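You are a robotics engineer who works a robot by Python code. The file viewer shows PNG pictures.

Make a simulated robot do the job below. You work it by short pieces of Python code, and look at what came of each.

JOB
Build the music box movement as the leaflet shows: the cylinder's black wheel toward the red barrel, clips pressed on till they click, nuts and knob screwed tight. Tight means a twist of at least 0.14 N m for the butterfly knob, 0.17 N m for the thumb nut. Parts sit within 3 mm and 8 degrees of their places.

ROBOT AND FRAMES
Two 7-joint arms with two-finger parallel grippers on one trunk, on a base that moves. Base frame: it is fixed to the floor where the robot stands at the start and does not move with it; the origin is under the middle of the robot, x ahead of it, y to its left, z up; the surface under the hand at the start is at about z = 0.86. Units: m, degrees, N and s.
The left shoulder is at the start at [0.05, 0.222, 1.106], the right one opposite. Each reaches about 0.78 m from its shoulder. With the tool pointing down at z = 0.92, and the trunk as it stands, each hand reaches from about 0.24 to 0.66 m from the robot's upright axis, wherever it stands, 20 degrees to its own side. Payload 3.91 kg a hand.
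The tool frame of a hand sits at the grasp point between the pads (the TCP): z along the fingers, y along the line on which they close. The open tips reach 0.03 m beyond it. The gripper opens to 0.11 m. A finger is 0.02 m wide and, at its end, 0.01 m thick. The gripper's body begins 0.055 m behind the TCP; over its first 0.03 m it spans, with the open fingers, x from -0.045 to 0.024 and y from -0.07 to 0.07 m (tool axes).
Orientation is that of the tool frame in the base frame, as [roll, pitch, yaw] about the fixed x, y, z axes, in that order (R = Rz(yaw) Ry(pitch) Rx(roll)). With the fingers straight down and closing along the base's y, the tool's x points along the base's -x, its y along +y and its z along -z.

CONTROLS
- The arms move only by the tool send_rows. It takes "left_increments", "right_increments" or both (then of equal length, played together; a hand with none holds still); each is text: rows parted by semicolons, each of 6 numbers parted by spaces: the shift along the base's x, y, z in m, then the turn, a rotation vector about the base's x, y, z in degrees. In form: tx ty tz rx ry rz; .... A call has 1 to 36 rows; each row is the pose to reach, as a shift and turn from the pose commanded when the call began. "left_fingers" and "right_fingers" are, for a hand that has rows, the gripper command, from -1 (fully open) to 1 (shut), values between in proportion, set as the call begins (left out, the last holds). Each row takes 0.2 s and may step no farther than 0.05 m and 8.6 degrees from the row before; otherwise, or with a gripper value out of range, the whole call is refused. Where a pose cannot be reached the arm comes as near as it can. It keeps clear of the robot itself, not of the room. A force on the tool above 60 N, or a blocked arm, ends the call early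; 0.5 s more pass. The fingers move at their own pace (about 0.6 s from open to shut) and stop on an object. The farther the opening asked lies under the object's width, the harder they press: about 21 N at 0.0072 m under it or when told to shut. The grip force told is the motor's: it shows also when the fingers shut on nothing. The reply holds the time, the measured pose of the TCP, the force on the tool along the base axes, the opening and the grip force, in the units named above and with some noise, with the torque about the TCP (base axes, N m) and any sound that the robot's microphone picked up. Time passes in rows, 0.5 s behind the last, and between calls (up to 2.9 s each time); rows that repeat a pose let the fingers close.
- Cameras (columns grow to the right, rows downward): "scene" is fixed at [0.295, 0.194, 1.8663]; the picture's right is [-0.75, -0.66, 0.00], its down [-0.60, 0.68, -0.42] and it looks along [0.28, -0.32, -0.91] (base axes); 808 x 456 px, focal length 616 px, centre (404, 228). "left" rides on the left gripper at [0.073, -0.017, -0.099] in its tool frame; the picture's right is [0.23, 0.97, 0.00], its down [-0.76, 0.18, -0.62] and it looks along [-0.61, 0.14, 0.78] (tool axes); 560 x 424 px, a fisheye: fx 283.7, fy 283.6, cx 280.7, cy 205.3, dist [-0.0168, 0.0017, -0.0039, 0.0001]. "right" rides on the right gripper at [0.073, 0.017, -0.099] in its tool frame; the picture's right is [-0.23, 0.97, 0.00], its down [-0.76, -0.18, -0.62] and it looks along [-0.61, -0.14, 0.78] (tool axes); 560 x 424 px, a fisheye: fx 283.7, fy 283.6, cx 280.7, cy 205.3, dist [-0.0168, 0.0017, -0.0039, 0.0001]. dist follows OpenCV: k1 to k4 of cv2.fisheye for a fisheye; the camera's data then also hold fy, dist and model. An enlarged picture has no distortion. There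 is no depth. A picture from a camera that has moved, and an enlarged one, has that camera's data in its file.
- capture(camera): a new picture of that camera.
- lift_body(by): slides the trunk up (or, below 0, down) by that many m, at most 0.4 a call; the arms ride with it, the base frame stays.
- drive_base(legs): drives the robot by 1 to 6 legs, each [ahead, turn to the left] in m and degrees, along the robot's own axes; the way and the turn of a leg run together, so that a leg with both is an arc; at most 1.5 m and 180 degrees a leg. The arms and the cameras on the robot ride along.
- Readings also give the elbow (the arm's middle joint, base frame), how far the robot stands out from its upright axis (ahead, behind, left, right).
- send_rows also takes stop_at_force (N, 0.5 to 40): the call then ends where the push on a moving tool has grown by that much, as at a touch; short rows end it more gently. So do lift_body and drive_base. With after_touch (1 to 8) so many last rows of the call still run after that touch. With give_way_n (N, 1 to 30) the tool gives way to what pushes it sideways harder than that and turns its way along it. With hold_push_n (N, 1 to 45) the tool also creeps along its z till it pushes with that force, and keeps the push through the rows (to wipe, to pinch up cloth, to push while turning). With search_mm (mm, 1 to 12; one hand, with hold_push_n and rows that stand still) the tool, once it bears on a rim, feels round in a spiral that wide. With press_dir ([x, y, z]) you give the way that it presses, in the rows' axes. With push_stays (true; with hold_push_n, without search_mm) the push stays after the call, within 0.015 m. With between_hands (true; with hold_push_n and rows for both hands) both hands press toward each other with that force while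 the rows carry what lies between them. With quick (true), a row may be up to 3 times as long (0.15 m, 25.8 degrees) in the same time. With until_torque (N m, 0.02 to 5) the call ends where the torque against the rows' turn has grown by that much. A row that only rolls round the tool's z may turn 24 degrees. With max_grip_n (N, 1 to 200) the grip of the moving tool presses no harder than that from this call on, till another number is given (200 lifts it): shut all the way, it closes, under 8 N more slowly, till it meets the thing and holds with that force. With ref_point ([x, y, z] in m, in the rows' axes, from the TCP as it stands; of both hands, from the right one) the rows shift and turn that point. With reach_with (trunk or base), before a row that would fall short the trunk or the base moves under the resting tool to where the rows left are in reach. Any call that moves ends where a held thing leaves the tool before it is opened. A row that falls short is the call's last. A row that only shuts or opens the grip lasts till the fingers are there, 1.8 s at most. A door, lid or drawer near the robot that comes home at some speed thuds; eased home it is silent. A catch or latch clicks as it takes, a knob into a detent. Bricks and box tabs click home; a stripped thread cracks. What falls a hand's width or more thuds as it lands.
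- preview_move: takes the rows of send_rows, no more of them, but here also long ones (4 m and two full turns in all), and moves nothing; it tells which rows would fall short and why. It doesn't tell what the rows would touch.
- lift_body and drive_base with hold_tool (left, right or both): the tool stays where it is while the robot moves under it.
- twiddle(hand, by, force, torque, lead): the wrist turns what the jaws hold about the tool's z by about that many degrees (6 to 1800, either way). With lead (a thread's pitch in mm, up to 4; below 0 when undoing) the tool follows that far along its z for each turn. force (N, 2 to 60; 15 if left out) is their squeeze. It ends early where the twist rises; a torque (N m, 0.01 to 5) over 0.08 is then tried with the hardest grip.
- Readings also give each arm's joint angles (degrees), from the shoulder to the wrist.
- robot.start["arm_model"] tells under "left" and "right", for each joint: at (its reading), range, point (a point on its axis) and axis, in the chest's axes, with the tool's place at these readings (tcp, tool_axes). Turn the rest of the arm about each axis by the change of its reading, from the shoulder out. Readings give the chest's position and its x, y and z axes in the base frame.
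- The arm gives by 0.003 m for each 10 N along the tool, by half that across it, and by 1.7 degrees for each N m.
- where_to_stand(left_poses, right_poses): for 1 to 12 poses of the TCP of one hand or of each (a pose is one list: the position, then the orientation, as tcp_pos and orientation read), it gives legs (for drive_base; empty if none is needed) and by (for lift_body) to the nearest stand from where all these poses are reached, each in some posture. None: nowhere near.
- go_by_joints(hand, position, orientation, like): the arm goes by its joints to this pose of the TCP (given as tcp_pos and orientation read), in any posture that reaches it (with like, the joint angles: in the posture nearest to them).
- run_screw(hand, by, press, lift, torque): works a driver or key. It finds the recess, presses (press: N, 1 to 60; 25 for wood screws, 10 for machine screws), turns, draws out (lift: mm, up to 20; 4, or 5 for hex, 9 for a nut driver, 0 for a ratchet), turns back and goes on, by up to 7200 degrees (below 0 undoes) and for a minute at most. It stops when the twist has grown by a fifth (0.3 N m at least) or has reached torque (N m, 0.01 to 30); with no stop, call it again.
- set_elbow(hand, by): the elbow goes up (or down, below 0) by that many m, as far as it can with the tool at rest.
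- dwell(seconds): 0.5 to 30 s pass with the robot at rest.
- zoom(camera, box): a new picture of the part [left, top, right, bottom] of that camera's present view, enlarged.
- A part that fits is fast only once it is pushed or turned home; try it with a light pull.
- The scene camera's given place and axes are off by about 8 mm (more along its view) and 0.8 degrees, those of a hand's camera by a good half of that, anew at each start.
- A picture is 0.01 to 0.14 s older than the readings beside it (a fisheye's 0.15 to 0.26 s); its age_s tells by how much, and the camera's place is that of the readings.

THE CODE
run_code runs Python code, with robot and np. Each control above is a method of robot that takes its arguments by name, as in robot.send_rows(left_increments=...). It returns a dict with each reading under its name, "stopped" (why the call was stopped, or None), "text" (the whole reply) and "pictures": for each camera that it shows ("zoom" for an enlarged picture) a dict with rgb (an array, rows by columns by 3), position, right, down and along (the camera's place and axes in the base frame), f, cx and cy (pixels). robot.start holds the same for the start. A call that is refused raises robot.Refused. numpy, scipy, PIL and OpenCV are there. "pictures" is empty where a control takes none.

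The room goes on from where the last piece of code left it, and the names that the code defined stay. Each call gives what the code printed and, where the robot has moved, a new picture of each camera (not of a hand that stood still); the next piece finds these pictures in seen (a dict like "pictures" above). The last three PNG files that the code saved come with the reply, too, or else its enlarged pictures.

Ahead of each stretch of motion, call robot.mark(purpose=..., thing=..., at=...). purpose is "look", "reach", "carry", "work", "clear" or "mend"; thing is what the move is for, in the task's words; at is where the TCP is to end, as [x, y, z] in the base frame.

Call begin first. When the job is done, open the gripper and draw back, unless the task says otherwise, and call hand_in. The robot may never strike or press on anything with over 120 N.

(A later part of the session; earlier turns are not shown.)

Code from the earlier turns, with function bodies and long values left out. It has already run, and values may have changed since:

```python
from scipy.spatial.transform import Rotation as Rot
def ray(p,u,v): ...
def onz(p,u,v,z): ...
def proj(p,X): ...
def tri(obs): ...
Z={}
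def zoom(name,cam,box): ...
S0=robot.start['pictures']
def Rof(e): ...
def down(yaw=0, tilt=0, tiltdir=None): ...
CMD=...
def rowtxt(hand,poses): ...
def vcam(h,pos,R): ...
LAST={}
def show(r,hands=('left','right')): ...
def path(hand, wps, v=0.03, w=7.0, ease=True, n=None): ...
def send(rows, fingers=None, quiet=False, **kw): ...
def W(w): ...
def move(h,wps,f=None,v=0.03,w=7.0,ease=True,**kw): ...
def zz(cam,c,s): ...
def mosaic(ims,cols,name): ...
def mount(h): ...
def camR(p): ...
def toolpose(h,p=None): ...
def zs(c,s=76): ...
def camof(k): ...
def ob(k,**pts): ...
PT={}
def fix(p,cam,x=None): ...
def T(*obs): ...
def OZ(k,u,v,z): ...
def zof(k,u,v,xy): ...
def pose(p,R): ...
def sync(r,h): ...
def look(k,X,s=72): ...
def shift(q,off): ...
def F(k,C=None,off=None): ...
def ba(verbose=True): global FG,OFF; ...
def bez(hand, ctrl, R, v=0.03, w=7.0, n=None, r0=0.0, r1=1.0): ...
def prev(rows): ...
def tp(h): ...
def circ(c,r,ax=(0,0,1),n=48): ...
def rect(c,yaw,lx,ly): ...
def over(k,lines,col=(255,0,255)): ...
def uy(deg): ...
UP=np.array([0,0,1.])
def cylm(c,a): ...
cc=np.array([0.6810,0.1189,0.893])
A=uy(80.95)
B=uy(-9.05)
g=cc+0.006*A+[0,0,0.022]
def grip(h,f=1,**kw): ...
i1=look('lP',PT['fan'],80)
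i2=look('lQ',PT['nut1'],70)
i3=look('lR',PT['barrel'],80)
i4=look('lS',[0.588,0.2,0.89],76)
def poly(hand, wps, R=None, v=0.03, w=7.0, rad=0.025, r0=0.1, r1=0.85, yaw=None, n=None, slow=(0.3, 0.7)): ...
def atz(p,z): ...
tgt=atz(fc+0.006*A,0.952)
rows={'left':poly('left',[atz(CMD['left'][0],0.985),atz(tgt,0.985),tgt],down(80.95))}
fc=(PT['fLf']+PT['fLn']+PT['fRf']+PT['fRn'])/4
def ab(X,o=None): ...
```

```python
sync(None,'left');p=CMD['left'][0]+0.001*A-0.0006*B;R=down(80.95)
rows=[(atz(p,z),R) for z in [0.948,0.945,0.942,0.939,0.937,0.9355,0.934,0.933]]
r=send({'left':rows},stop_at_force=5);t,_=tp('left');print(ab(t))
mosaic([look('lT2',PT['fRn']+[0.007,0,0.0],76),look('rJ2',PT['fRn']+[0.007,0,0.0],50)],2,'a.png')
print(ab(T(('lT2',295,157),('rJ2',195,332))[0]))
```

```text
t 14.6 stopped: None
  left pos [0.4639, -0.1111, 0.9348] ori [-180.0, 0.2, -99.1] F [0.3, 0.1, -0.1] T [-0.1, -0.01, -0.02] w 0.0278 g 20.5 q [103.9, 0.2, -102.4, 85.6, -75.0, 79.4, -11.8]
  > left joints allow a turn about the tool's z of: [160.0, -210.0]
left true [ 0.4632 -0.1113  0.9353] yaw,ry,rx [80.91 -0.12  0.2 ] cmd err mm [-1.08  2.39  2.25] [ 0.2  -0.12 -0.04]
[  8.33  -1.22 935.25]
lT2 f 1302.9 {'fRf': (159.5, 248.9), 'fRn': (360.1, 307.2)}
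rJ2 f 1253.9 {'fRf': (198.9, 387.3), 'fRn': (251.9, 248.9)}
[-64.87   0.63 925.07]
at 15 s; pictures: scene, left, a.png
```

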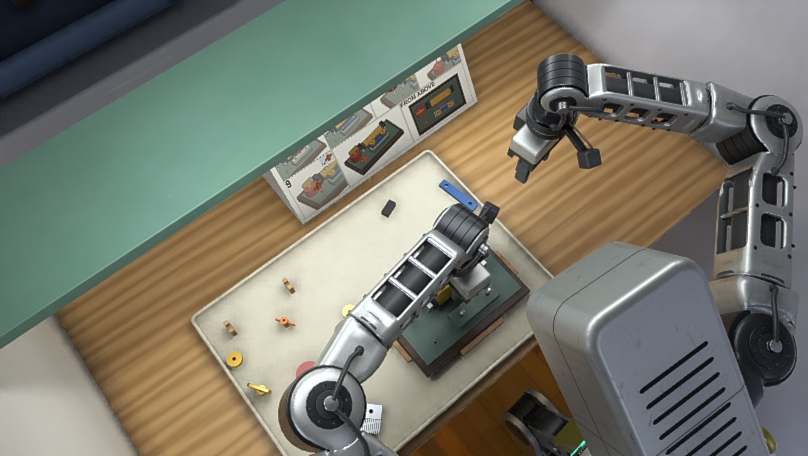

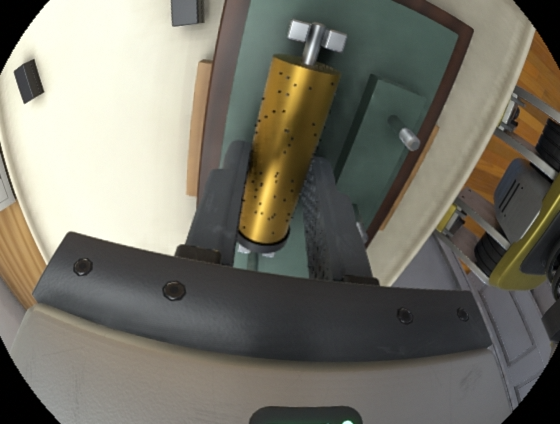

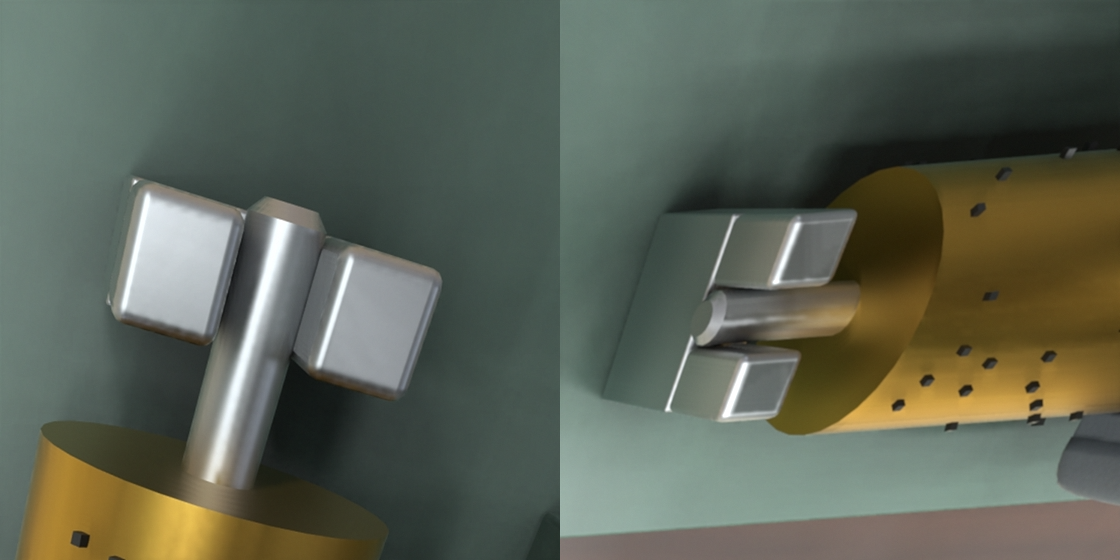

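```python
for o in [(('lT2',293,203),('rJ2',142,320)),(('lT2',219,480),('rJ2',292,305)),(('lT2',178,264),('rJ2',205,388)),(('lT2',378,321),('rJ2',257,248))]:
    X,e=T(*o);print(ab(X),e)
# axle's overhang on its rest, where it was centred
print(np.dot(T(('sA',535,78),('lA',48,277),('lO',271,184))[0]-(PT['restRf']+PT['restRn'])/2,A))
eR=T(('sA',536,77),('lA',47,277));eL=T(('sA',162,350),('lA',503,408));print(np.linalg.norm(eR[0]-eL[0]))
mosaic([look('lW',PT['fLn']+[0.007,0,0.0],60)],1,'a.png')
```

```text
[-63.06  -0.73 911.81] [1.07, 1.07]
[-44.88  -0.91 913.15] [0.8, 0.8]
[-57.93   6.72 921.25] [0.71, 0.71]
[-58.06  -7.86 921.14] [0.64, 0.64]
-0.006395900526712798
0.13005009145800897
lW f 2089.0 {'fLf': (184.5, 249.5), 'fLn': (372.9, 278.2)}
at 15 s; pictures: a.png
```

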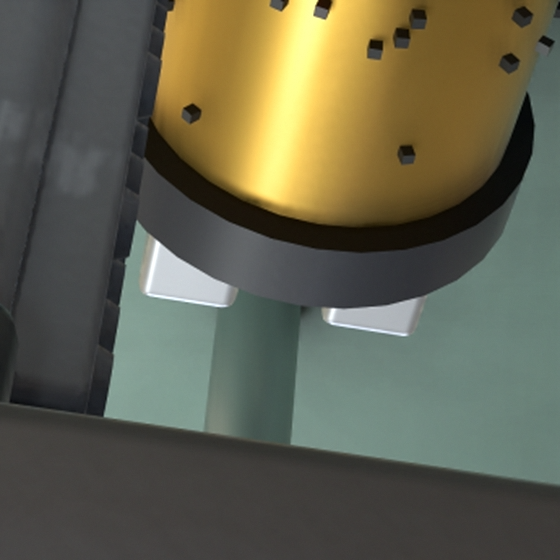

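```python
CMD['left'][0]=CMD['left'][0]-np.array([1.08,-1.33,-1.17])/1000
p,R=CMD['left'];p=p-0.0015*A
r=send({'left':[(p,R),(p,R)]});t,_=tp('left');print(ab(t))
robot.mark(purpose='clear',thing='cylinder',at=list(atz(p,0.985)))
r=grip('left',W(0.04));t,_=tp('left');print(ab(t))
mosaic([look('lT3',PT['fRn']+[0.007,0,0.0],76),look('rJ3',PT['fRn']+[0.007,0,0.0],50),look('lW3',PT['fLn']+[0.007,0,0.0],60),look('lU3',PT['studR'],76)],2,'a.png')
mosaic([look('lX',[0.517,-0.193,0.882],76),look('lY',[0.646,-0.16,0.882],60)],2,'b.png')
```

```text
t 15.2 stopped: None
  left pos [0.463, -0.1147, 0.9343] ori [180.0, 0.2, -99.1] F [-0.7, 0.1, 0.1] T [0.01, 0.01, 0.03] w 0.0278 g 20.8 q [103.9, -0.2, -102.3, 85.3, -74.9, 79.4, -11.7]
  > left joints allow a turn about the tool's z of: [160.0, -210.0]
left true [ 0.4632 -0.114   0.9354] yaw,ry,rx [81.04 -0.02  0.21] cmd err mm [ 0.19 -0.16  1.2 ] [ 0.21 -0.02  0.09]
[  5.66  -0.84 935.37]
t 15.7 stopped: None
  left pos [0.4632, -0.1147, 0.9343] ori [179.7, -0.2, -99.0] F [0.5, 0.5, -0.9] T [0.02, 0.03, -0.01] w 0.0401 g 0.0 q [103.7, 0.0, -102.2, 85.2, -74.7, 79.3, -11.9]
  > left joints allow a turn about the tool's z of: [160.0, -210.0]
left true [ 0.4633 -0.1125  0.9365] yaw,ry,rx [81.05  0.32 -0.14] cmd err mm [0.29 1.33 2.37] [-0.14  0.32  0.1 ]
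[  7.14  -0.97 936.54]
lT3 f 1305.7 {'fRf': (163.0, 269.9), 'fRn': (359.1, 327.1)}
rJ3 f 1247.3 {'fRf': (197.4, 394.7), 'fRn': (250.2, 257.0)}
lW3 f 2089.0 {'fLf': (191.1, 252.2), 'fLn': (377.7, 280.1)}
lU3 f 1483.0 {'studR': (245.4, 303.1)}
lX f 1110.2 {}
lY f 326.9 {}
at 16 s; pictures: scene, left, a.png, b.png
```

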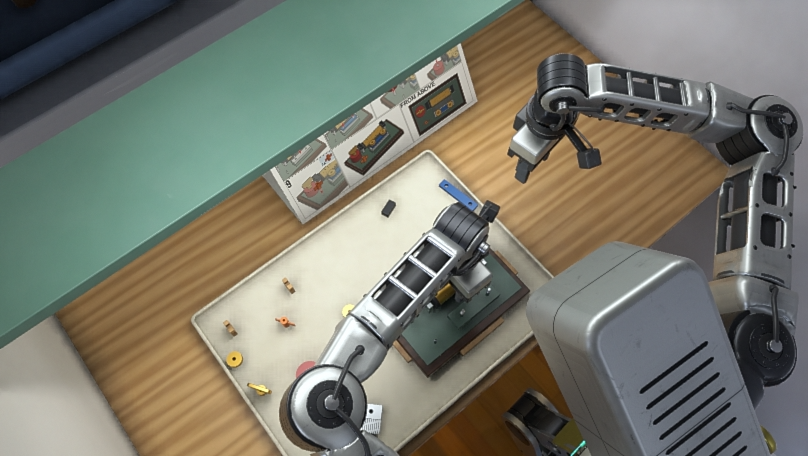

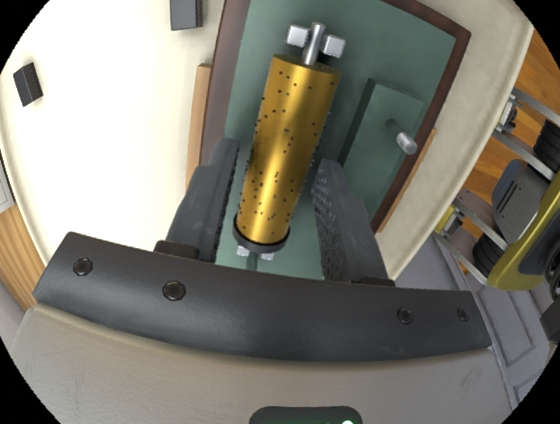

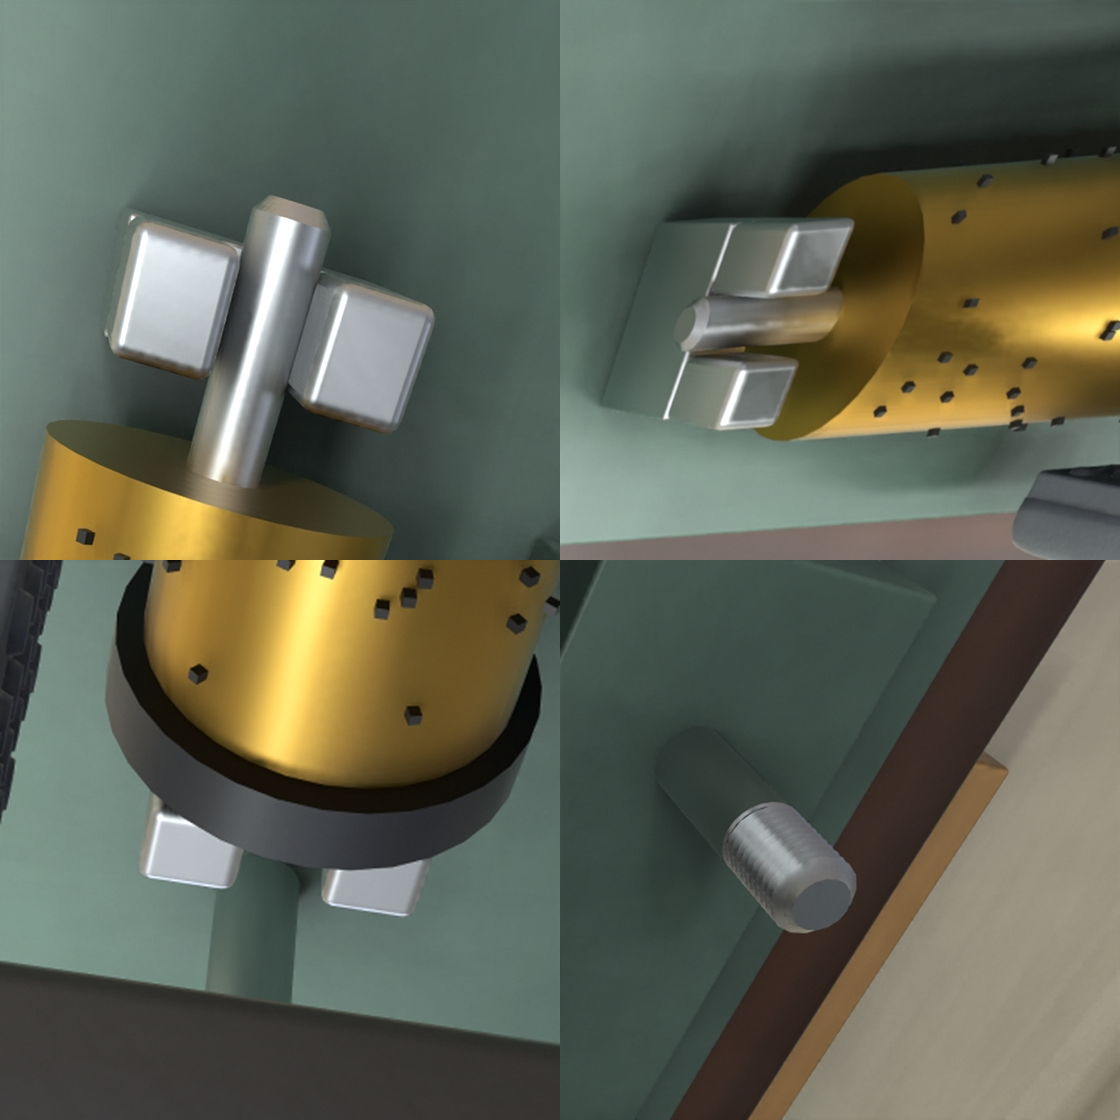

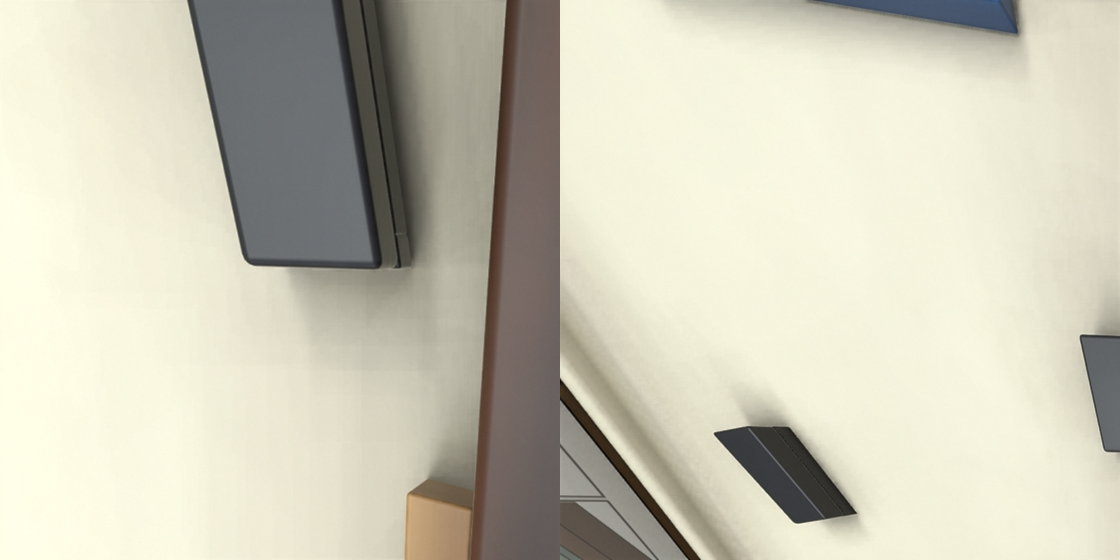

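```python
print(ab(T(('lT3',297,201),('rJ3',124,326))[0]))
c2=[T(('sC',561,792-456),('r2',256,175),('rH',354,295)),T(('sC',597,817-456),('r2',244,136),('rH',356,234)),T(('sC',540,883-456),('r2',342,113),('rH',494,196),('lX',381,269)),T(('sC',505,858-456),('r2',352,152),('rH',486,261),('lX',243,266))]
c1=[T(('sC',172,612-456),('rB',993-560,267),('lY',154,433)),T(('sC',210,631-456),('rB',982-560,247),('lY',188,428)),T(('sC',165,701-456),('rB',1049-560,216),('lY',267,518)),T(('sC',127,680-456),('rB',1058-560,237),('lY',233,524))]
CL={}
for n,c in [('c2',c2),('c1',c1)]:
    print(c);X=np.array([x[0] for x in c]);d=X[2]+X[3]-X[0]-X[1];CL[n]=(X.mean(0),np.degrees(np.arctan2(-d[0],d[1])));print(n,CL[n],np.linalg.norm(d)/2,np.linalg.norm(X[0]+X[3]-X[1]-X[2])/2)
print('tray',zof('rH',332,217,c2[1][0]),zof('rH',469,180,c2[2][0]),zof('rB',1044-560,186,c1[2][0]),zof('lY',297,514,c1[2][0]),zof('r2',242,112,c2[1][0]))
zc=PT['combF'][2];cm=(PT['combF']+PT['combN'])/2;d=PT['combF']-PT['combN'];ya=np.degrees(np.arctan2(d[1],d[0]));print(cm,ya)
for uv in [(314,611),(634,646),(625,728),(302,692),(290,773),(615,810)]:
    e=OZ('sF',uv[0],uv[1]-456,zc)-cm;print(uv,round(e@uy(ya)*1000,1),round(e@uy(ya+90)*1000,1))
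for uv in [(125,174),(215,139),(249,501),(328,475),(303,102),(406,443)]:
    e=OZ('l3',uv[0],uv[1],zc)-cm;print(uv,round(e@uy(ya)*1000,1),round(e@uy(ya+90)*1000,1))
print('pedestal',[ab(T(*o)[0]) for o in [(('sD',1394-808,736-456),('lD',737-560,760-560),('rG',191,298)),(('sD',1331-808,666-456),('rG',158,399),('r1',145,305))]])
```

```text
[-64.47  -0.85 910.28]
[(array([ 0.5248, -0.2064,  0.8827]), [0.06, 0.06, 0.11]), (array([ 0.511 , -0.2072,  0.8825]), [0.18, 0.15, 0.12]), (array([ 0.5096, -0.1784,  0.8822]), [0.63, 0.5, 0.51, 1.26]), (array([ 0.5236, -0.1777,  0.8822]), [0.43, 0.52, 0.47, 1.3])]
c2 (array([ 0.5172, -0.1924,  0.8824]), np.float64(2.6096382109785234)) 0.028759104032374513 0.013954313599302088
[(array([ 0.6561, -0.1718,  0.8841]), [0.08, 0.46, 0.5]), (array([ 0.6423, -0.1745,  0.8849]), [0.13, 0.74, 0.8]), (array([ 0.6365, -0.1474,  0.8845]), [0.13, 0.73, 0.63]), (array([ 0.6501, -0.1445,  0.8847]), [0.24, 0.98, 0.96])]
c1 (array([ 0.6462, -0.1595,  0.8845]), np.float64(12.206256970524734)) 0.027892466976680904 0.013982149552612573
tray (np.float64(0.8696), np.float64(0.2)) (np.float64(0.8701), np.float64(0.2)) (np.float64(0.8719), np.float64(0.4)) (np.float64(0.8725), np.float64(1.1)) (np.float64(0.8699), np.float64(0.0))
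[0.4514 0.1351 0.8789] 35.799373630699584
(314, 611) 44.5 -10.7
(634, 646) -44.6 -10.7
(625, 728) -44.7 11.1
(302, 692) 44.3 11.0
(290, 773) 44.2 32.4
(615, 810) -44.7 32.5
(125, 174) -44.7 -10.4
(215, 139) -44.1 11.3
(249, 501) 44.1 -10.9
(328, 475) 44.8 10.6
(303, 102) -44.1 32.1
(406, 443) 43.6 31.8
pedestal [array([-47.27, -61.45, 904.53]), array([-46.57, -34.67, 906.04])]
at 16 s; pictures: none, as the robot has not moved
```

```python
CMD['right'][0]=CMD['right'][0]-np.array([0.3,0.5,0.6])/1000
L=poly('left',[atz(CMD['left'][0],1.0),[0.45,0.16,1.06]],down(125.8),r0=0.25,r1=1.0,rad=0.03)
g=atz(CL['c2'][0],0.901)+0.001*uy(2.6)
Rr=[tuple(CMD['right'])]*7+poly('right',[atz(g,0.975),atz(g,0.945)],down(2.6),rad=0.03,v=0.025)
prev({'left':L,'right':Rr})
robot.mark(purpose='reach',thing='clip',at=list(g))
r=send({'left':L,'right':Rr});tp('left');tp('right')
def clipm(c,yaw): return [rect(c,yaw,0.014,0.028),rect(np.array(c)-0.012*UP,yaw,0.014,0.028)]
look('rK',CL['c2'][0],80);look('rL',PT['barN'],80);look('rM',CL['c1'][0],70);look('rN',PT['fRf'],80)
mosaic([over('rK',clipm(*CL['c2'])),Z['rL']['rgb'],over('rM',clipm(*CL['c1'])),Z['rN']['rgb']],2,'a.png')
```

```text
every row is in reach
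t 19.9 stopped: stopped in row 15 (left hand): the arm was blocked (forearm on something outside); the commanded pose is now the measured one
  left pos [0.4477, 0.1405, 1.059] ori [-179.3, 0.2, -55.6] F [-1.0, 0.3, 0.7] T [0.04, -0.05, -0.01] w 0.0401 g 0.0 q [123.9, 48.6, -101.0, 116.6, -64.1, 93.8, 16.1]
  right pos [0.514, -0.208, 0.9785] ori [179.7, 0.1, -178.0] F [0.5, 0.1, 0.5] T [-0.01, 0.0, 0.0] w 0.0456 g 0.1 q [98.3, 40.0, -89.8, 97.8, -82.8, 94.4, -128.9]
  > left joints allow a turn about the tool's z of: [190.0, -170.0]
  > right joints allow a turn about the tool's z of: [300.0, -40.0]
  > the left forearm leant on something, up to 68 N
  > hardest press of base, trunk or arm so far: 68 N
  > stops so far: 1
  > stopped in row 15 (left hand): the arm was blocked (forearm on something outside); the commanded pose is now the measured one
left true [0.447  0.1402 1.0624] yaw,ry,rx [124.63  -0.49   0.56] cmd err mm [0. 0. 0.] [0. 0. 0.]
right true [ 0.5137 -0.2074  0.9781] yaw,ry,rx [ 1.95 -0.01  0.38] cmd err mm [0. 0. 0.] [0. 0. 0.]
rK f 1725.9 {}
rL f 1779.6 {'barN': (298.3, 292.0)}
rM f 2046.4 {}
rN f 1265.8 {'fRf': (262.8, 320.6), 'fRn': (268.1, 139.4)}
at 20 s; hardest press of base, trunk or arm so far: 68 N; pictures: scene, right, left, a.png
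```

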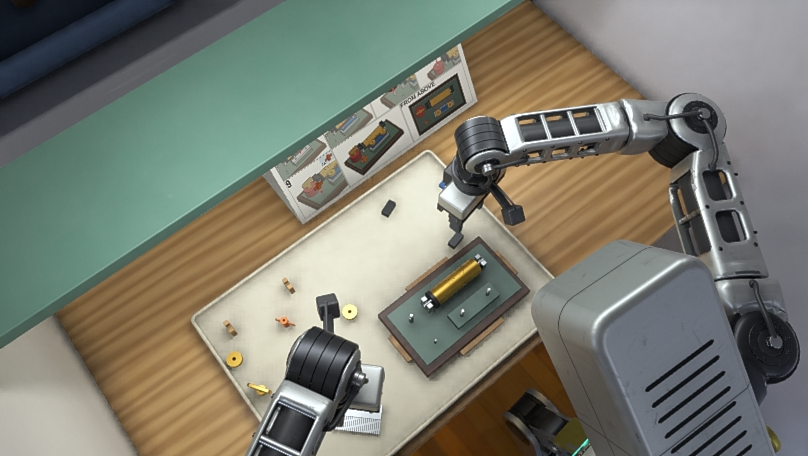

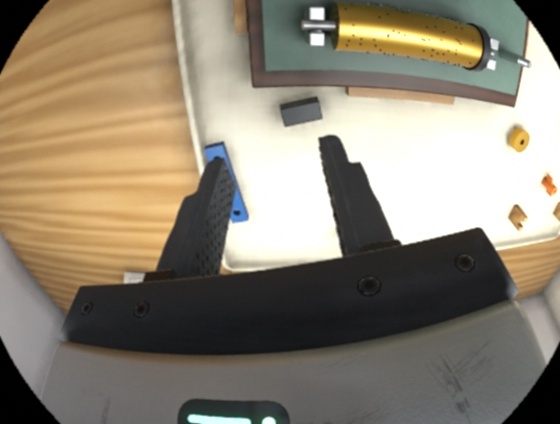

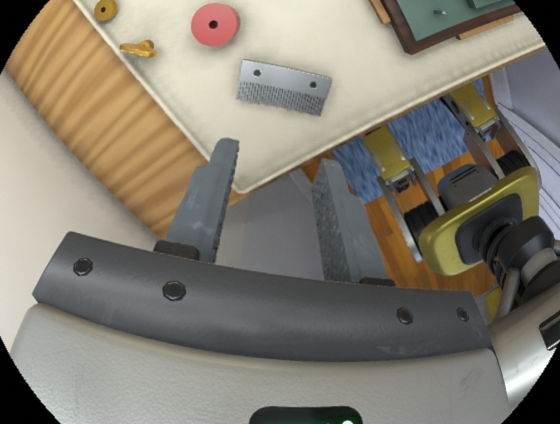

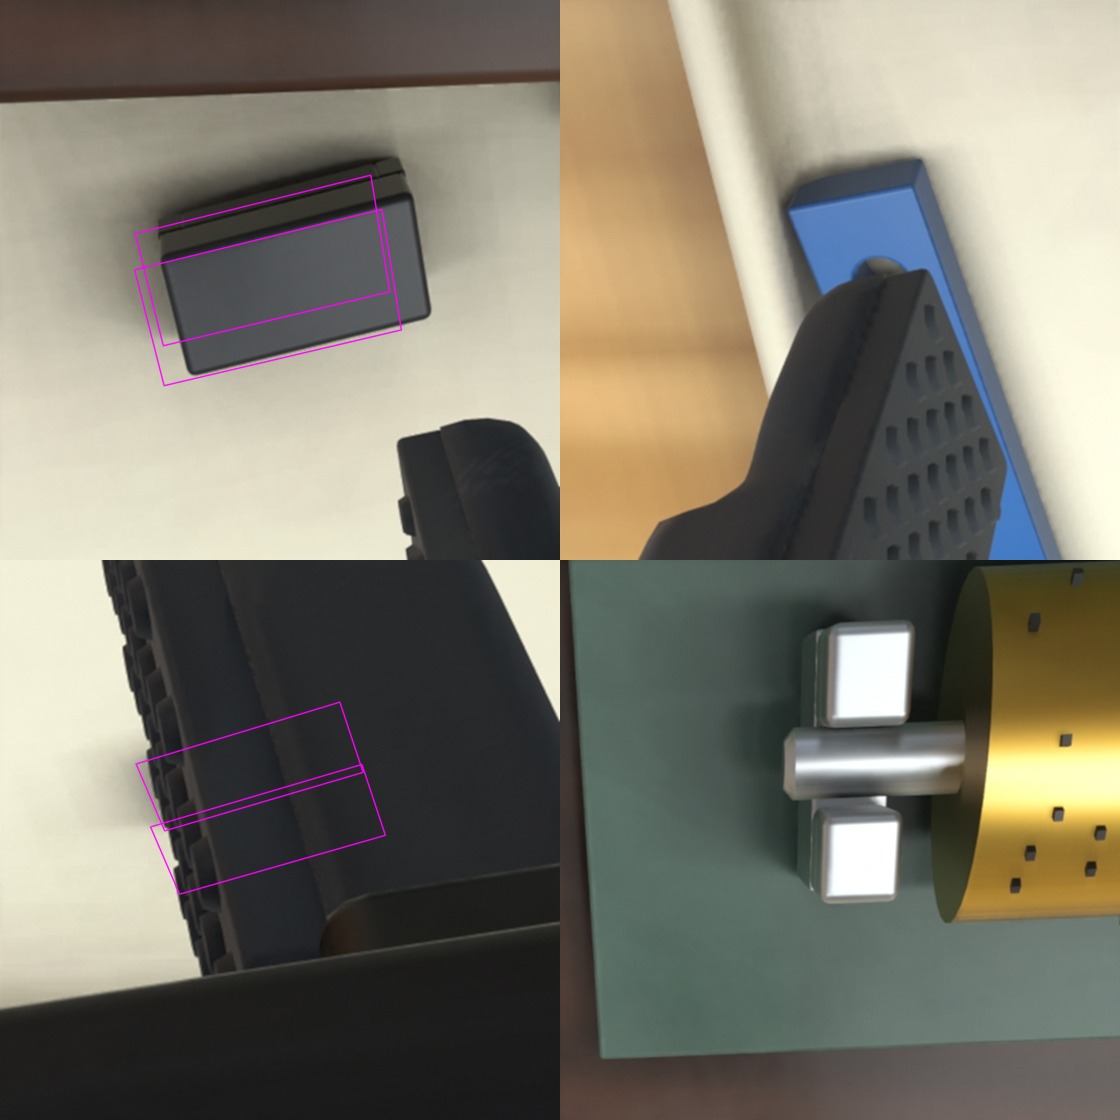

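```python
print(r['text'])
q=fix(Z['b'],'left')
for uv in [(475,2),(310,322)]: print('left skirting foot',onz(q,*uv,0))
q=fix(S0['right'],'right')
for uv in [(417,2),(417,25),(170,2),(173,35)]: print('floor edge',onz(q,*uv,0))
q=fix(S0['left'],'left')
for uv in [(478,137),(360,283)]: print('table left edge',onz(q,*uv,0.86))
q=fix(S0['scene'],'scene')
for uv in [(57,315),(137,455),(530,2),(668,115)]: print('table edge',onz(q,*uv,0.86))
Z['lw1']=zz('left',(290,200),130);Z['lw2']=zz('left',(480,340),160);Z['lw3']=zz('left',(80,250),160)
mosaic([Z[k]['rgb'] for k in ['lw1','lw2','lw3']],3,'a.png')
```

```text
time_s: 19.9
left_tcp_pos: [0.4477, 0.1405, 1.059]
left_orientation: [-179.3, 0.2, -55.6]
left_contact_force: [-1.0, 0.3, 0.7]
left_torque: [0.04, -0.05, -0.01]
left_width: 0.0401
left_grasp_force: 0.0
left_joint angles: [123.9, 48.6, -101.0, 116.6, -64.1, 93.8, 16.1]
left_elbow: [0.3395, 0.4096, 1.2261]
right_tcp_pos: [0.514, -0.208, 0.9785]
right_orientation: [179.7, 0.1, -178.0]
right_contact_force: [0.5, 0.1, 0.5]
right_torque: [-0.01, 0.0, 0.0]
right_width: 0.0456
right_grasp_force: 0.1
right_joint angles: [98.3, 40.0, -89.8, 97.8, -82.8, 94.4, -128.9]
right_elbow: [0.325, -0.4247, 1.1404]
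left joints allow a turn about the tool's z of: [190.0, -170.0]
right joints allow a turn about the tool's z of: [300.0, -40.0]
the left forearm leant on something, up to 68 N
trunk travel left (down, up): [-0.35, 0.132]
robot x, y, heading: [0.0767, -0.0039, -4.8]
stands out: [0.502, 0.293, 0.494, 0.46]
chest position: [0.0736, -0.0047, 1.1083]
chest axes: [[0.9961, -0.0883, 0.0016], [0.0883, 0.9961, 0.0016], [-0.0018, -0.0014, 1.0]]
hardest press of base, trunk or arm so far: 68 N
stops so far: 1
stopped in row 15 (left hand): the arm was blocked (forearm on something outside); the commanded pose is now the measured one
left skirting foot [-0.0818  0.4963  0.    ]
left skirting foot [0.4123 0.4198 0.    ]
floor edge [0.2855 0.4326 0.    ]
floor edge [0.3949 0.4167 0.    ]
floor edge [ 0.0723 -0.594   0.    ]
floor edge [ 0.2242 -0.6273  0.    ]
table left edge [0.3903 0.4405 0.86  ]
table left edge [0.7995 0.3824 0.86  ]
table edge [0.9374 0.3584 0.86  ]
table edge [0.6562 0.4071 0.86  ]
table edge [ 0.7615 -0.7371  0.86  ]
table edge [ 0.3822 -0.6822  0.86  ]
at 20 s; hardest press of base, trunk or arm so far: 68 N; pictures: a.png
```

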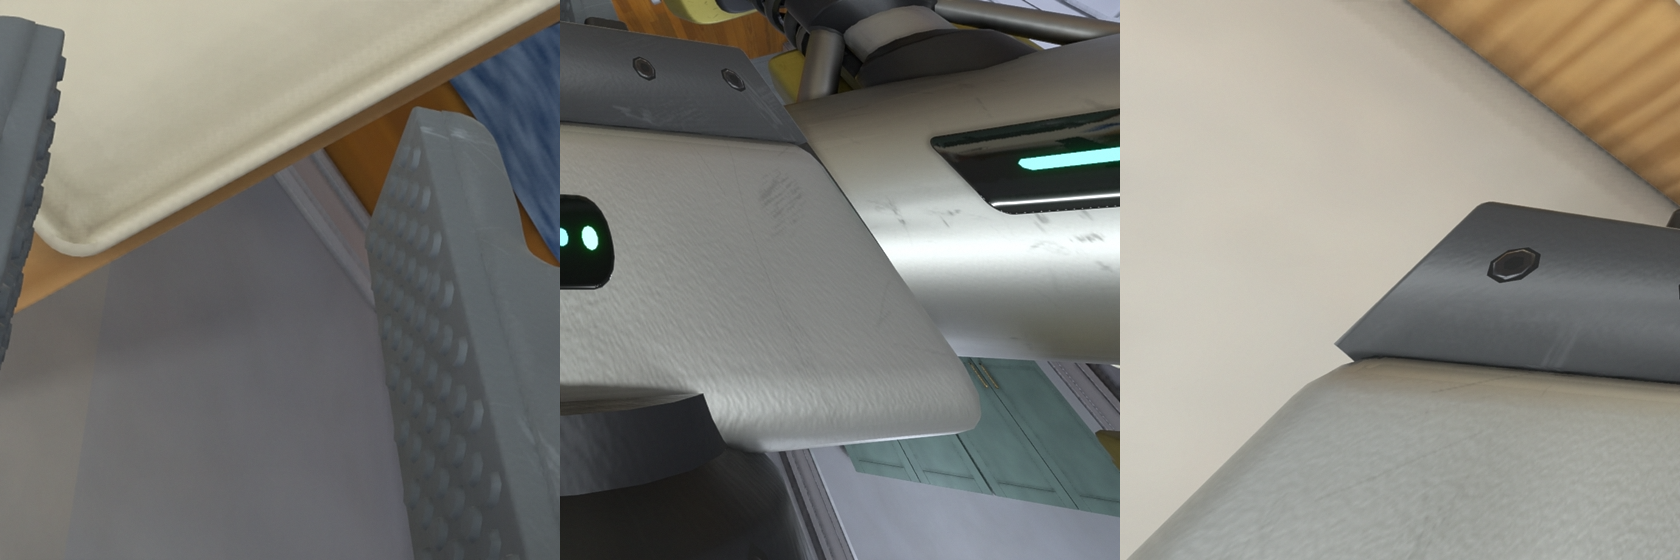

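```python
def show(r,hands=('left','right')):
    LAST['r']=r
    print('t',r.get('time_s'),'stopped:',r['stopped'],'| L elbow',r['left_elbow'],'wall gap %.3f'%(0.458-np.dot(r['left_elbow'],A)),'| R elbow',r['right_elbow'],'gap %.3f'%(np.dot(r['right_elbow'],A)+0.565),'chest z',r['chest position'][2])
    for h in hands:
        print(' ',h,'pos',r[h+'_tcp_pos'],'ori',r[h+'_orientation'],'F',r[h+'_contact_force'],'T',r[h+'_torque'],'w',r[h+'_width'],'g',r[h+'_grasp_force'],'q',r[h+'_joint angles'])
    known=('time_s','left_','right_','trunk','robot x','stands','chest')
    for l in r['text'].split('\n'):
        if not l.startswith(known): print('  >',l)
robot.mark(purpose='mend',thing='left elbow, clear of the wall',at=list(CMD['left'][0]))
r=robot.set_elbow(hand='left',by=0.11);show(r);tp('left');tp('right')
look('rK',CL['c2'][0],80);look('rN',PT['fRf'],80);look('rO',PT['fLf'],60);look('lZ',cm,110)
mosaic([over('rK',clipm(*CL['c2'])),Z['rN']['rgb'],Z['rO']['rgb'],Z['lZ']['rgb']],2,'a.png')
```

```text
t 20.7 stopped: stopped (left hand): the arm was blocked; the commanded pose is now the measured one | L elbow [0.3404, 0.4057, 1.2221] wall gap 0.004 | R elbow [0.3286, -0.4258, 1.1436] gap 0.196 chest z 1.1072
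  left pos [0.4489, 0.1395, 1.0599] ori [-179.4, 0.1, -55.7] F [0.3, 0.9, -1.3] T [-0.01, -0.01, -0.02] w 0.0401 g 0.1 q [124.1, 48.3, -101.2, 116.7, -63.9, 93.5, 16.3]
  right pos [0.5152, -0.2077, 0.9766] ori [179.8, 0.0, -178.1] F [-0.2, -0.4, -0.4] T [0.0, 0.01, -0.01] w 0.0456 g 0.1 q [98.2, 40.0, -89.9, 97.8, -82.9, 94.4, -128.9]
  > left hand out of reach, approached as far as the arm can: row 1
  > the left forearm leant on something, up to 25 N
  > hardest press of base, trunk or arm so far: 68 N
  > stops so far: 2
  > stopped (left hand): the arm was blocked; the commanded pose is now the measured one
left true [0.4486 0.1398 1.0596] yaw,ry,rx [124.51  -0.32   0.42] cmd err mm [ 1.61 -0.43 -2.86] [-0.14  0.17 -0.11]
right true [ 0.5145 -0.2087  0.9765] yaw,ry,rx [1.9  0.11 0.24] cmd err mm [ 0.79 -1.3  -1.61] [-0.14  0.11 -0.05]
rK f 1720.9 {}
rN f 1251.2 {'fRf': (259.7, 319.3), 'fRn': (266.0, 136.7)}
rO f 851.9 {'arbor': (551.6, 236.8), 'fLf': (221.9, 327.1), 'fLn': (287.1, 196.2)}
lZ f 1113.2 {'combF': (159.6, 287.7), 'combN': (396.9, 342.9)}
at 21 s; hardest press of base, trunk or arm so far: 68 N; pictures: scene, a.png
```

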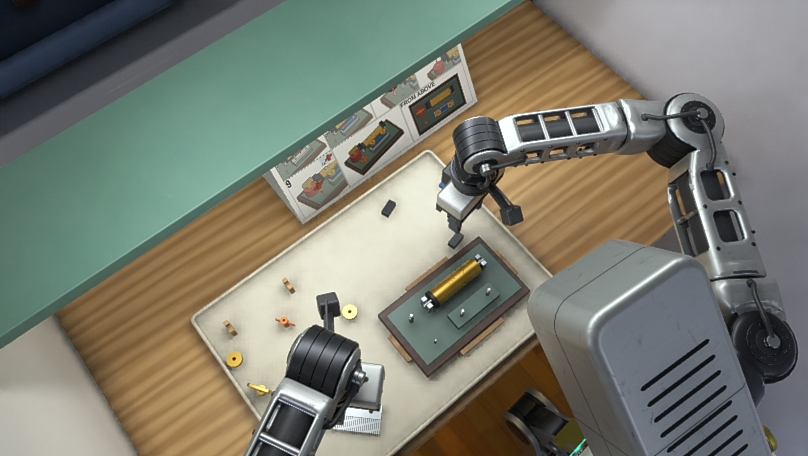

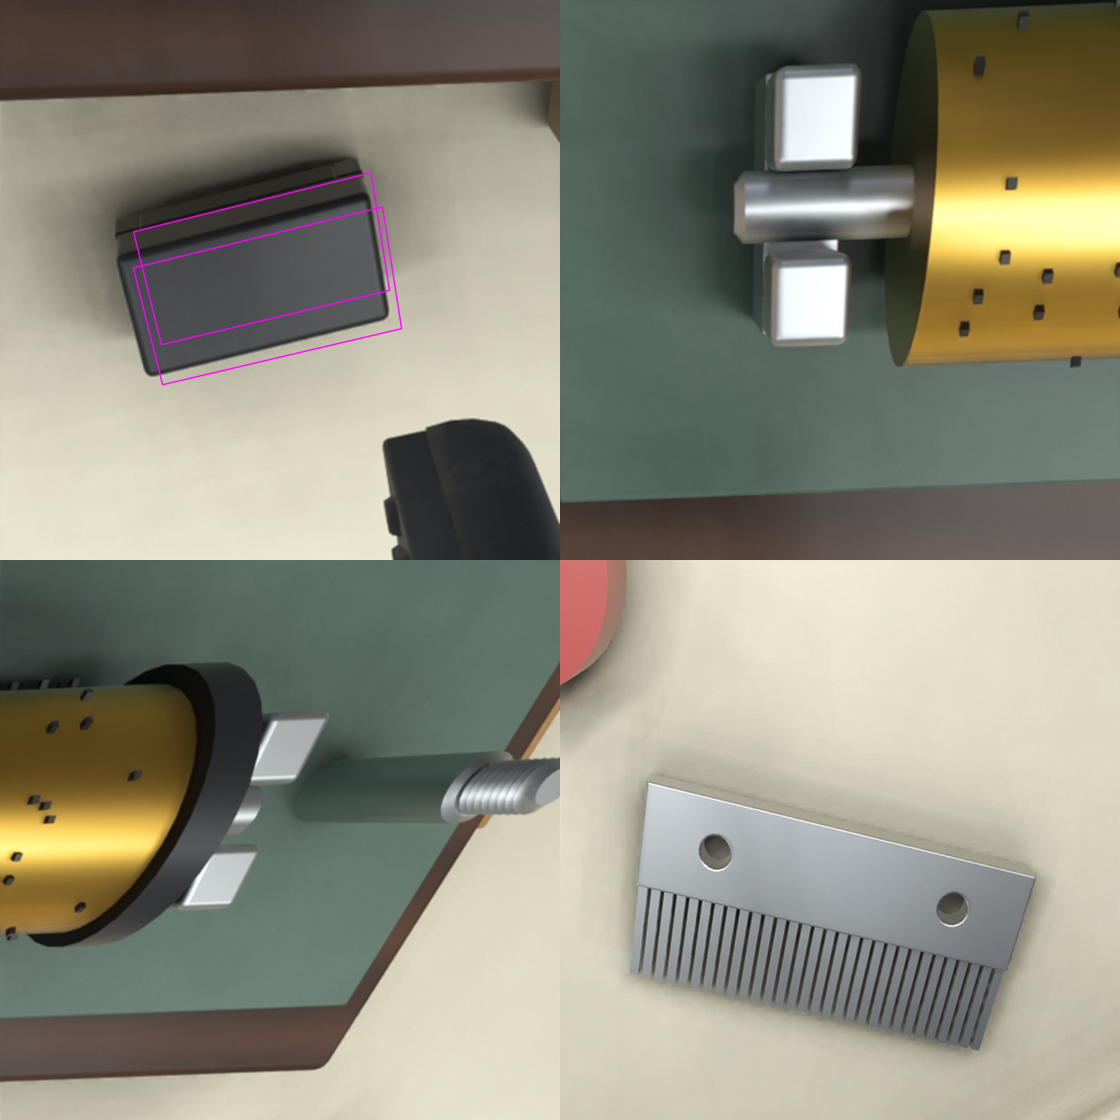

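```python
AM=robot.start['arm_model']
def fk(h,q,r=None):
    r=r or LAST['r'];m=AM[h];C=np.array(r['chest axes']).T;c=np.array(r['chest position'])
    R=np.eye(3);t=np.zeros(3);pts=[];axs=[]
    for i in range(7):
        p=np.array(m['point'][i]);a=np.array(m['axis'][i]);a=a/np.linalg.norm(a);pts.append(C@(R@p+t)+c);axs.append(C@R@a)
        Ri=Rot.from_rotvec(a*np.radians(q[i]-m['at'][i])).as_matrix();t=t+R@(p-Ri@p);R=R@Ri
    return C@(R@np.array(m['tcp'])+t)+c,Rot.from_matrix(C@R@np.array(m['tool_axes']).T),np.array(pts),np.array(axs)
def ik(h,q,p,R):
    q=np.array(q,float)
    for it in range(40):
        t,Rc,pts,axs=fk(h,q);e=np.r_[p-t,(R*Rc.inv()).as_rotvec()]
        if np.linalg.norm(e)<1e-5: break
        J=np.vstack([np.cross(axs,t-pts).T,axs.T]);q+=np.degrees(J.T@np.linalg.solve(J@J.T+1e-5*np.eye(6),e))*0.5
    return q
def gap(q):
    _,_,pts,axs=fk('left',q);s=abs(axs[3]@A);return pts[3]@A+0.05*np.sqrt(1-s*s)+0.045*s
qL=LAST['r']['left_joint angles'];WALL=gap(qL);print(WALL,fk('left',qL)[0],fk('left',qL)[2][3],fk('left',qL)[3][3])
def sim(h,rows,q=None,every=3):
    q=LAST['r'][h+'_joint angles'] if q is None else q
    for i,(p,R) in enumerate(rows):
        q=ik(h,q,p,R)
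        if i%every==every-1 or i==len(rows)-1: print(i,p.round(3),q.round(0),'elbow',fk(h,q)[2][3].round(3),('gap %.3f'%(WALL-gap(q))) if h=='left' else '')
    return q
print('replay');sim('left',L,[103.7,0,-102.2,85.2,-74.7,79.3,-11.9])
sync(None,'left')
print('out');sim('left',poly('left',[[0.485,0.11,1.06]],down(125.8),v=0.012),every=1)
```

```text
0.5102374786675791 [0.4473 0.1394 1.0582] [0.3406 0.4052 1.2235] [ 0.4397  0.0914 -0.8935]
replay
2 [ 0.463 -0.109  0.99 ] [109.   2. -98.  85. -71.  84. -13.] elbow [0.425 0.176 1.201] gap 0.213
5 [ 0.459 -0.032  1.018] [113.  16. -98.  99. -68.  86.  -4.] elbow [0.417 0.253 1.221] gap 0.138
8 [0.455 0.05  1.036] [118.  32. -99. 110. -66.  88.   6.] elbow [0.39  0.331 1.228] gap 0.065
11 [0.451 0.133 1.054] [ 123.   47. -101.  116.  -64.   93.   13.] elbow [0.346 0.4   1.221] gap 0.004
13 [0.45 0.16 1.06] [ 124.   52. -101.  117.  -64.   95.   15.] elbow [0.329 0.42  1.216] gap -0.013
out
0 [0.451 0.138 1.06 ] [ 124.   48. -101.  116.  -64.   94.   16.] elbow [0.342 0.403 1.224] gap 0.002
1 [0.458 0.132 1.06 ] [ 124.   46. -101.  114.  -64.   93.   16.] elbow [0.347 0.397 1.226] gap 0.007
2 [0.467 0.125 1.06 ] [ 123.   44. -101.  111.  -64.   93.   16.] elbow [0.353 0.389 1.227] gap 0.014
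3 [0.476 0.117 1.06 ] [ 122.   42. -102.  109.  -64.   93.   15.] elbow [0.359 0.38  1.228] gap 0.021
4 [0.482 0.112 1.06 ] [ 122.   41. -102.  107.  -65.   92.   15.] elbow [0.364 0.374 1.229] gap 0.026
5 [0.485 0.11  1.06 ] [ 122.   40. -102.  106.  -65.   92.   15.] elbow [0.365 0.372 1.229] gap 0.028
at 21 s; hardest press of base, trunk or arm so far: 68 N; pictures: none, as the robot has not moved
```

```python
L=poly('left',[[0.505,0.125,1.055]],down(125.8),v=0.015)
q=sim('left',L,every=1)
def swivel(h,q,dz,pr=True):
    q=np.array(q,float);t0,R0,pts,_=fk(h,q);z0=pts[3][2]
    for i in range(200):
        t,Rc,pts,axs=fk(h,q)
        if pr and i%8==0: print(q.round(0),pts[3].round(3),'gap %.3f'%(WALL-gap(q)))
        if abs(pts[3][2]-z0)>=abs(dz): break
        J=np.vstack([np.cross(axs,t-pts).T,axs.T]);n=np.linalg.svd(J)[2][-1]
        if (fk(h,q+n)[2][3][2]-pts[3][2])*dz<0: n=-n
        q=ik(h,q+n,t0,R0)
    print('end',q.round(0),pts[3].round(3),'gap %.3f'%(WALL-gap(q)));return q
q2=swivel('left',q,0.095)
def line(p0,y0,p1,y1,n=10): return [(np.array(p0)*(1-s)+np.array(p1)*s,down(y0*(1-s)+y1*s)) for s in np.linspace(0,1,n+1)[1:]]
seq=[([0.505,0.125,1.055],125.8),([0.451,0.135,0.9],125.8),([0.414,-0.114,0.94],-9),([0.648,0.207,0.9],81),([0.4186,-0.086,0.96],81),([0.538,0.144,0.91],81),([0.476,-0.028,0.94],81),([0.588,0.2,0.91],10),([0.476,-0.028,0.96],81),([0.631,0.11,0.91],15),([0.423,-0.027,0.94],81)]
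for a,b in zip(seq,seq[1:]): q2=sim('left',line(*a,*b),q2,every=10)
```

```text
0 [0.453 0.139 1.059] [ 124.   48. -101.  115.  -64.   94.   16.] elbow [0.342 0.403 1.224] gap 0.002
1 [0.463 0.136 1.058] [ 123.   47. -102.  113.  -65.   93.   15.] elbow [0.347 0.398 1.224] gap 0.005
2 [0.477 0.132 1.057] [ 122.   45. -102.  110.  -65.   93.   13.] elbow [0.353 0.392 1.224] gap 0.011
3 [0.491 0.129 1.056] [ 121.   43. -102.  107.  -66.   93.   12.] elbow [0.359 0.384 1.223] gap 0.017
4 [0.501 0.126 1.055] [ 121.   42. -102.  104.  -66.   93.   11.] elbow [0.364 0.379 1.223] gap 0.021
5 [0.505 0.125 1.055] [ 120.   42. -103.  103.  -66.   93.   10.] elbow [0.365 0.377 1.223] gap 0.023
[ 120.   42. -103.  103.  -66.   93.   10.] [0.365 0.377 1.223] gap 0.023
[ 124.   41. -108.  103.  -64.   90.    9.] [0.359 0.374 1.237] gap 0.024
[ 128.   40. -113.  103.  -61.   87.    7.] [0.353 0.37  1.251] gap 0.027
[ 132.   38. -118.  103.  -58.   84.    6.] [0.346 0.365 1.265] gap 0.031
[ 136.   36. -124.  103.  -56.   81.    4.] [0.339 0.359 1.279] gap 0.037
[ 140.   34. -128.  103.  -52.   78.    2.] [0.332 0.351 1.293] gap 0.045
[ 143.   32. -133.  103.  -49.   75.   -1.] [0.325 0.342 1.306] gap 0.054
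[ 146.   29. -138.  103.  -45.   72.   -3.] [0.318 0.332 1.319] gap 0.065
end [ 146.   29. -138.  103.  -45.   72.   -3.] [0.318 0.332 1.319] gap 0.065
9 [0.451 0.135 0.9  ] [ 136.   27. -150.  123.  -64.   44.   13.] elbow [0.355 0.32  1.289] gap 0.072
9 [ 0.414 -0.114  0.94 ] [ 115.   -2. -110.   95.  -65.   69.  -95.] elbow [0.413 0.158 1.226] gap 0.226
9 [0.648 0.207 0.9  ] [ 110.   31. -132.   70.  -61.   69.  -68.] elbow [0.406 0.332 1.186] gap 0.051
9 [ 0.419 -0.086  0.96 ] [ 127.   -0. -118.  100.  -54.   62.  -13.] elbow [0.386 0.171 1.277] gap 0.215
9 [0.538 0.144 0.91 ] [ 123.   34. -136.  102.  -66.   61.  -43.] elbow [0.38  0.346 1.233] gap 0.042
9 [ 0.476 -0.028  0.94 ] [ 123.    9. -124.   99.  -58.   61.  -22.] elbow [0.401 0.219 1.26 ] gap 0.164
9 [0.588 0.2   0.91 ] [ 114.   41. -127.   90.  -71.   70. -126.] elbow [0.379 0.377 1.191] gap 0.013
9 [ 0.476 -0.028  0.96 ] [ 125.    9. -123.   99.  -56.   63.  -23.] elbow [0.395 0.222 1.269] gap 0.162
9 [0.631 0.11  0.91 ] [ 107.   24. -121.   72.  -67.   73. -120.] elbow [0.423 0.294 1.178] gap 0.088
9 [ 0.423 -0.027  0.94 ] [ 127.    9. -123.  110.  -59.   57.  -13.] elbow [0.39  0.22  1.276] gap 0.165
at 21 s; hardest press of base, trunk or arm so far: 68 N; pictures: none, as the robot has not moved
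```

```python
robot.mark(purpose='mend',thing='left elbow, clear of the wall',at=[0.505,0.125,1.055])
r=send({'left':L})
if r['stopped'] is None:
    r=robot.set_elbow(hand='left',by=0.08);show(r)
tp('left');tp('right')
```

```text
t 22.3 stopped: None | L elbow [0.3672, 0.3736, 1.2174] wall gap 0.031 | R elbow [0.3287, -0.4245, 1.1419] gap 0.197 chest z 1.1072
  left pos [0.5059, 0.1264, 1.0531] ori [179.8, 0.2, -54.7] F [-0.1, -0.1, -0.2] T [-0.01, 0.01, 0.02] w 0.0401 g 0.0 q [119.5, 41.6, -101.8, 102.9, -66.8, 93.4, 10.1]
  > left joints allow a turn about the tool's z of: [180.0, -180.0]
  > the left forearm leant on something, up to 7 N
  > hardest press of base, trunk or arm so far: 68 N
  > stops so far: 2
t 23.5 stopped: None | L elbow [0.3298, 0.3435, 1.3039] wall gap 0.067 | R elbow [0.3287, -0.4245, 1.1419] gap 0.197 chest z 1.1077
  left pos [0.5054, 0.1262, 1.0528] ori [179.9, 0.1, -54.7] F [0.7, 0.1, 0.4] T [-0.01, -0.01, 0.0] w 0.0401 g 0.1 q [141.9, 32.5, -132.3, 103.1, -49.8, 75.5, -0.7]
  right pos [0.5148, -0.2063, 0.9774] ori [179.8, 0.1, -178.1] F [0.7, 0.6, 0.0] T [0.0, -0.01, 0.02] w 0.0456 g 0.1 q [98.1, 39.9, -89.9, 97.8, -82.9, 94.3, -128.8]
  > hardest press of base, trunk or arm so far: 68 N
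  > stops so far: 2
left true [0.5064 0.1256 1.0543] yaw,ry,rx [125.53   0.09  -0.01] cmd err mm [ 1.44  0.55 -0.71] [-0.01  0.09 -0.27]
right true [ 0.5151 -0.2064  0.977 ] yaw,ry,rx [1.91 0.04 0.17] cmd err mm [ 1.4   0.98 -1.12] [-0.21  0.05 -0.04]
at 23 s; hardest press of base, trunk or arm so far: 68 N; pictures: scene, left
```

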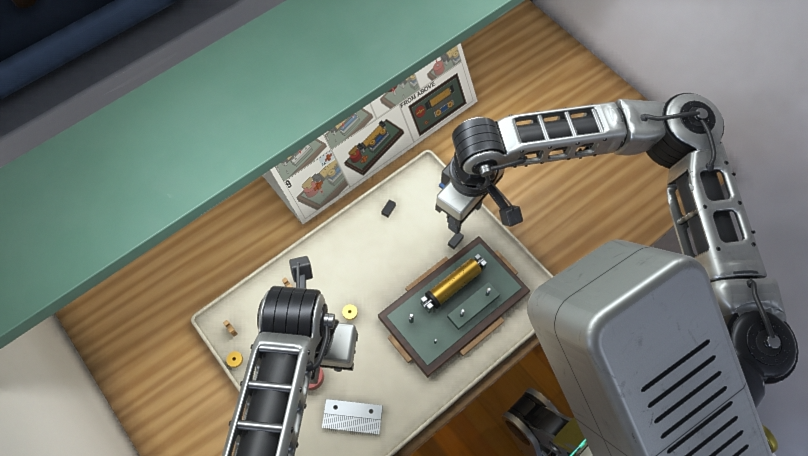

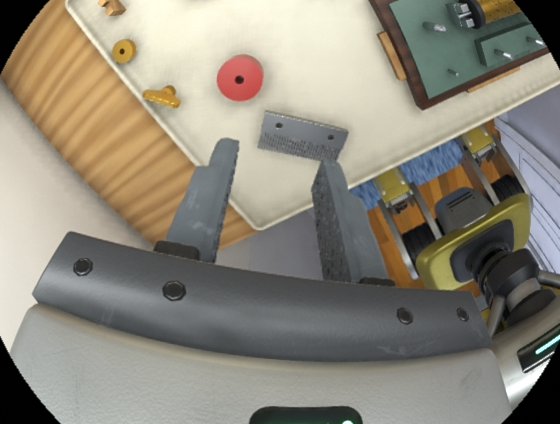

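```python
look('rK',CL['c2'][0],80);look('rN',PT['fRf'],80);look('rO',PT['fLf'],60);look('lZ',cm,110)
mosaic([over('rK',clipm(*CL['c2'])),Z['rN']['rgb'],Z['rO']['rgb'],Z['lZ']['rgb']],2,'a.png')
mosaic([look('la1',PT['barrel'],70),look('la2',PT['nut2'],60),look('la3',(PT['pin']+PT['arbor'])/2,76),look('la4',[0.588,0.2,0.89],64)],2,'b.png')
```

```text
rK f 1723.4 {}
rN f 1264.4 {'fRf': (265.3, 314.2), 'fRn': (269.9, 129.7)}
rO f 864.2 {'arbor': (551.5, 235.4), 'fLf': (218.5, 327.0), 'fLn': (283.5, 194.1)}
lZ f 1273.8 {'combF': (144.4, 276.7), 'combN': (384.1, 330.2)}
la1 f 1716.0 {'barrel': (295.0, 303.1)}
la2 f 1230.7 {'nut2': (326.5, 326.6)}
la3 f 862.9 {'arbor': (206.0, 215.3), 'fLf': (385.3, 34.1), 'fLn': (386.4, 126.4), 'pin': (224.6, 438.5)}
la4 f 1634.3 {}
at 23 s; hardest press of base, trunk or arm so far: 68 N; pictures: a.png, b.png
```

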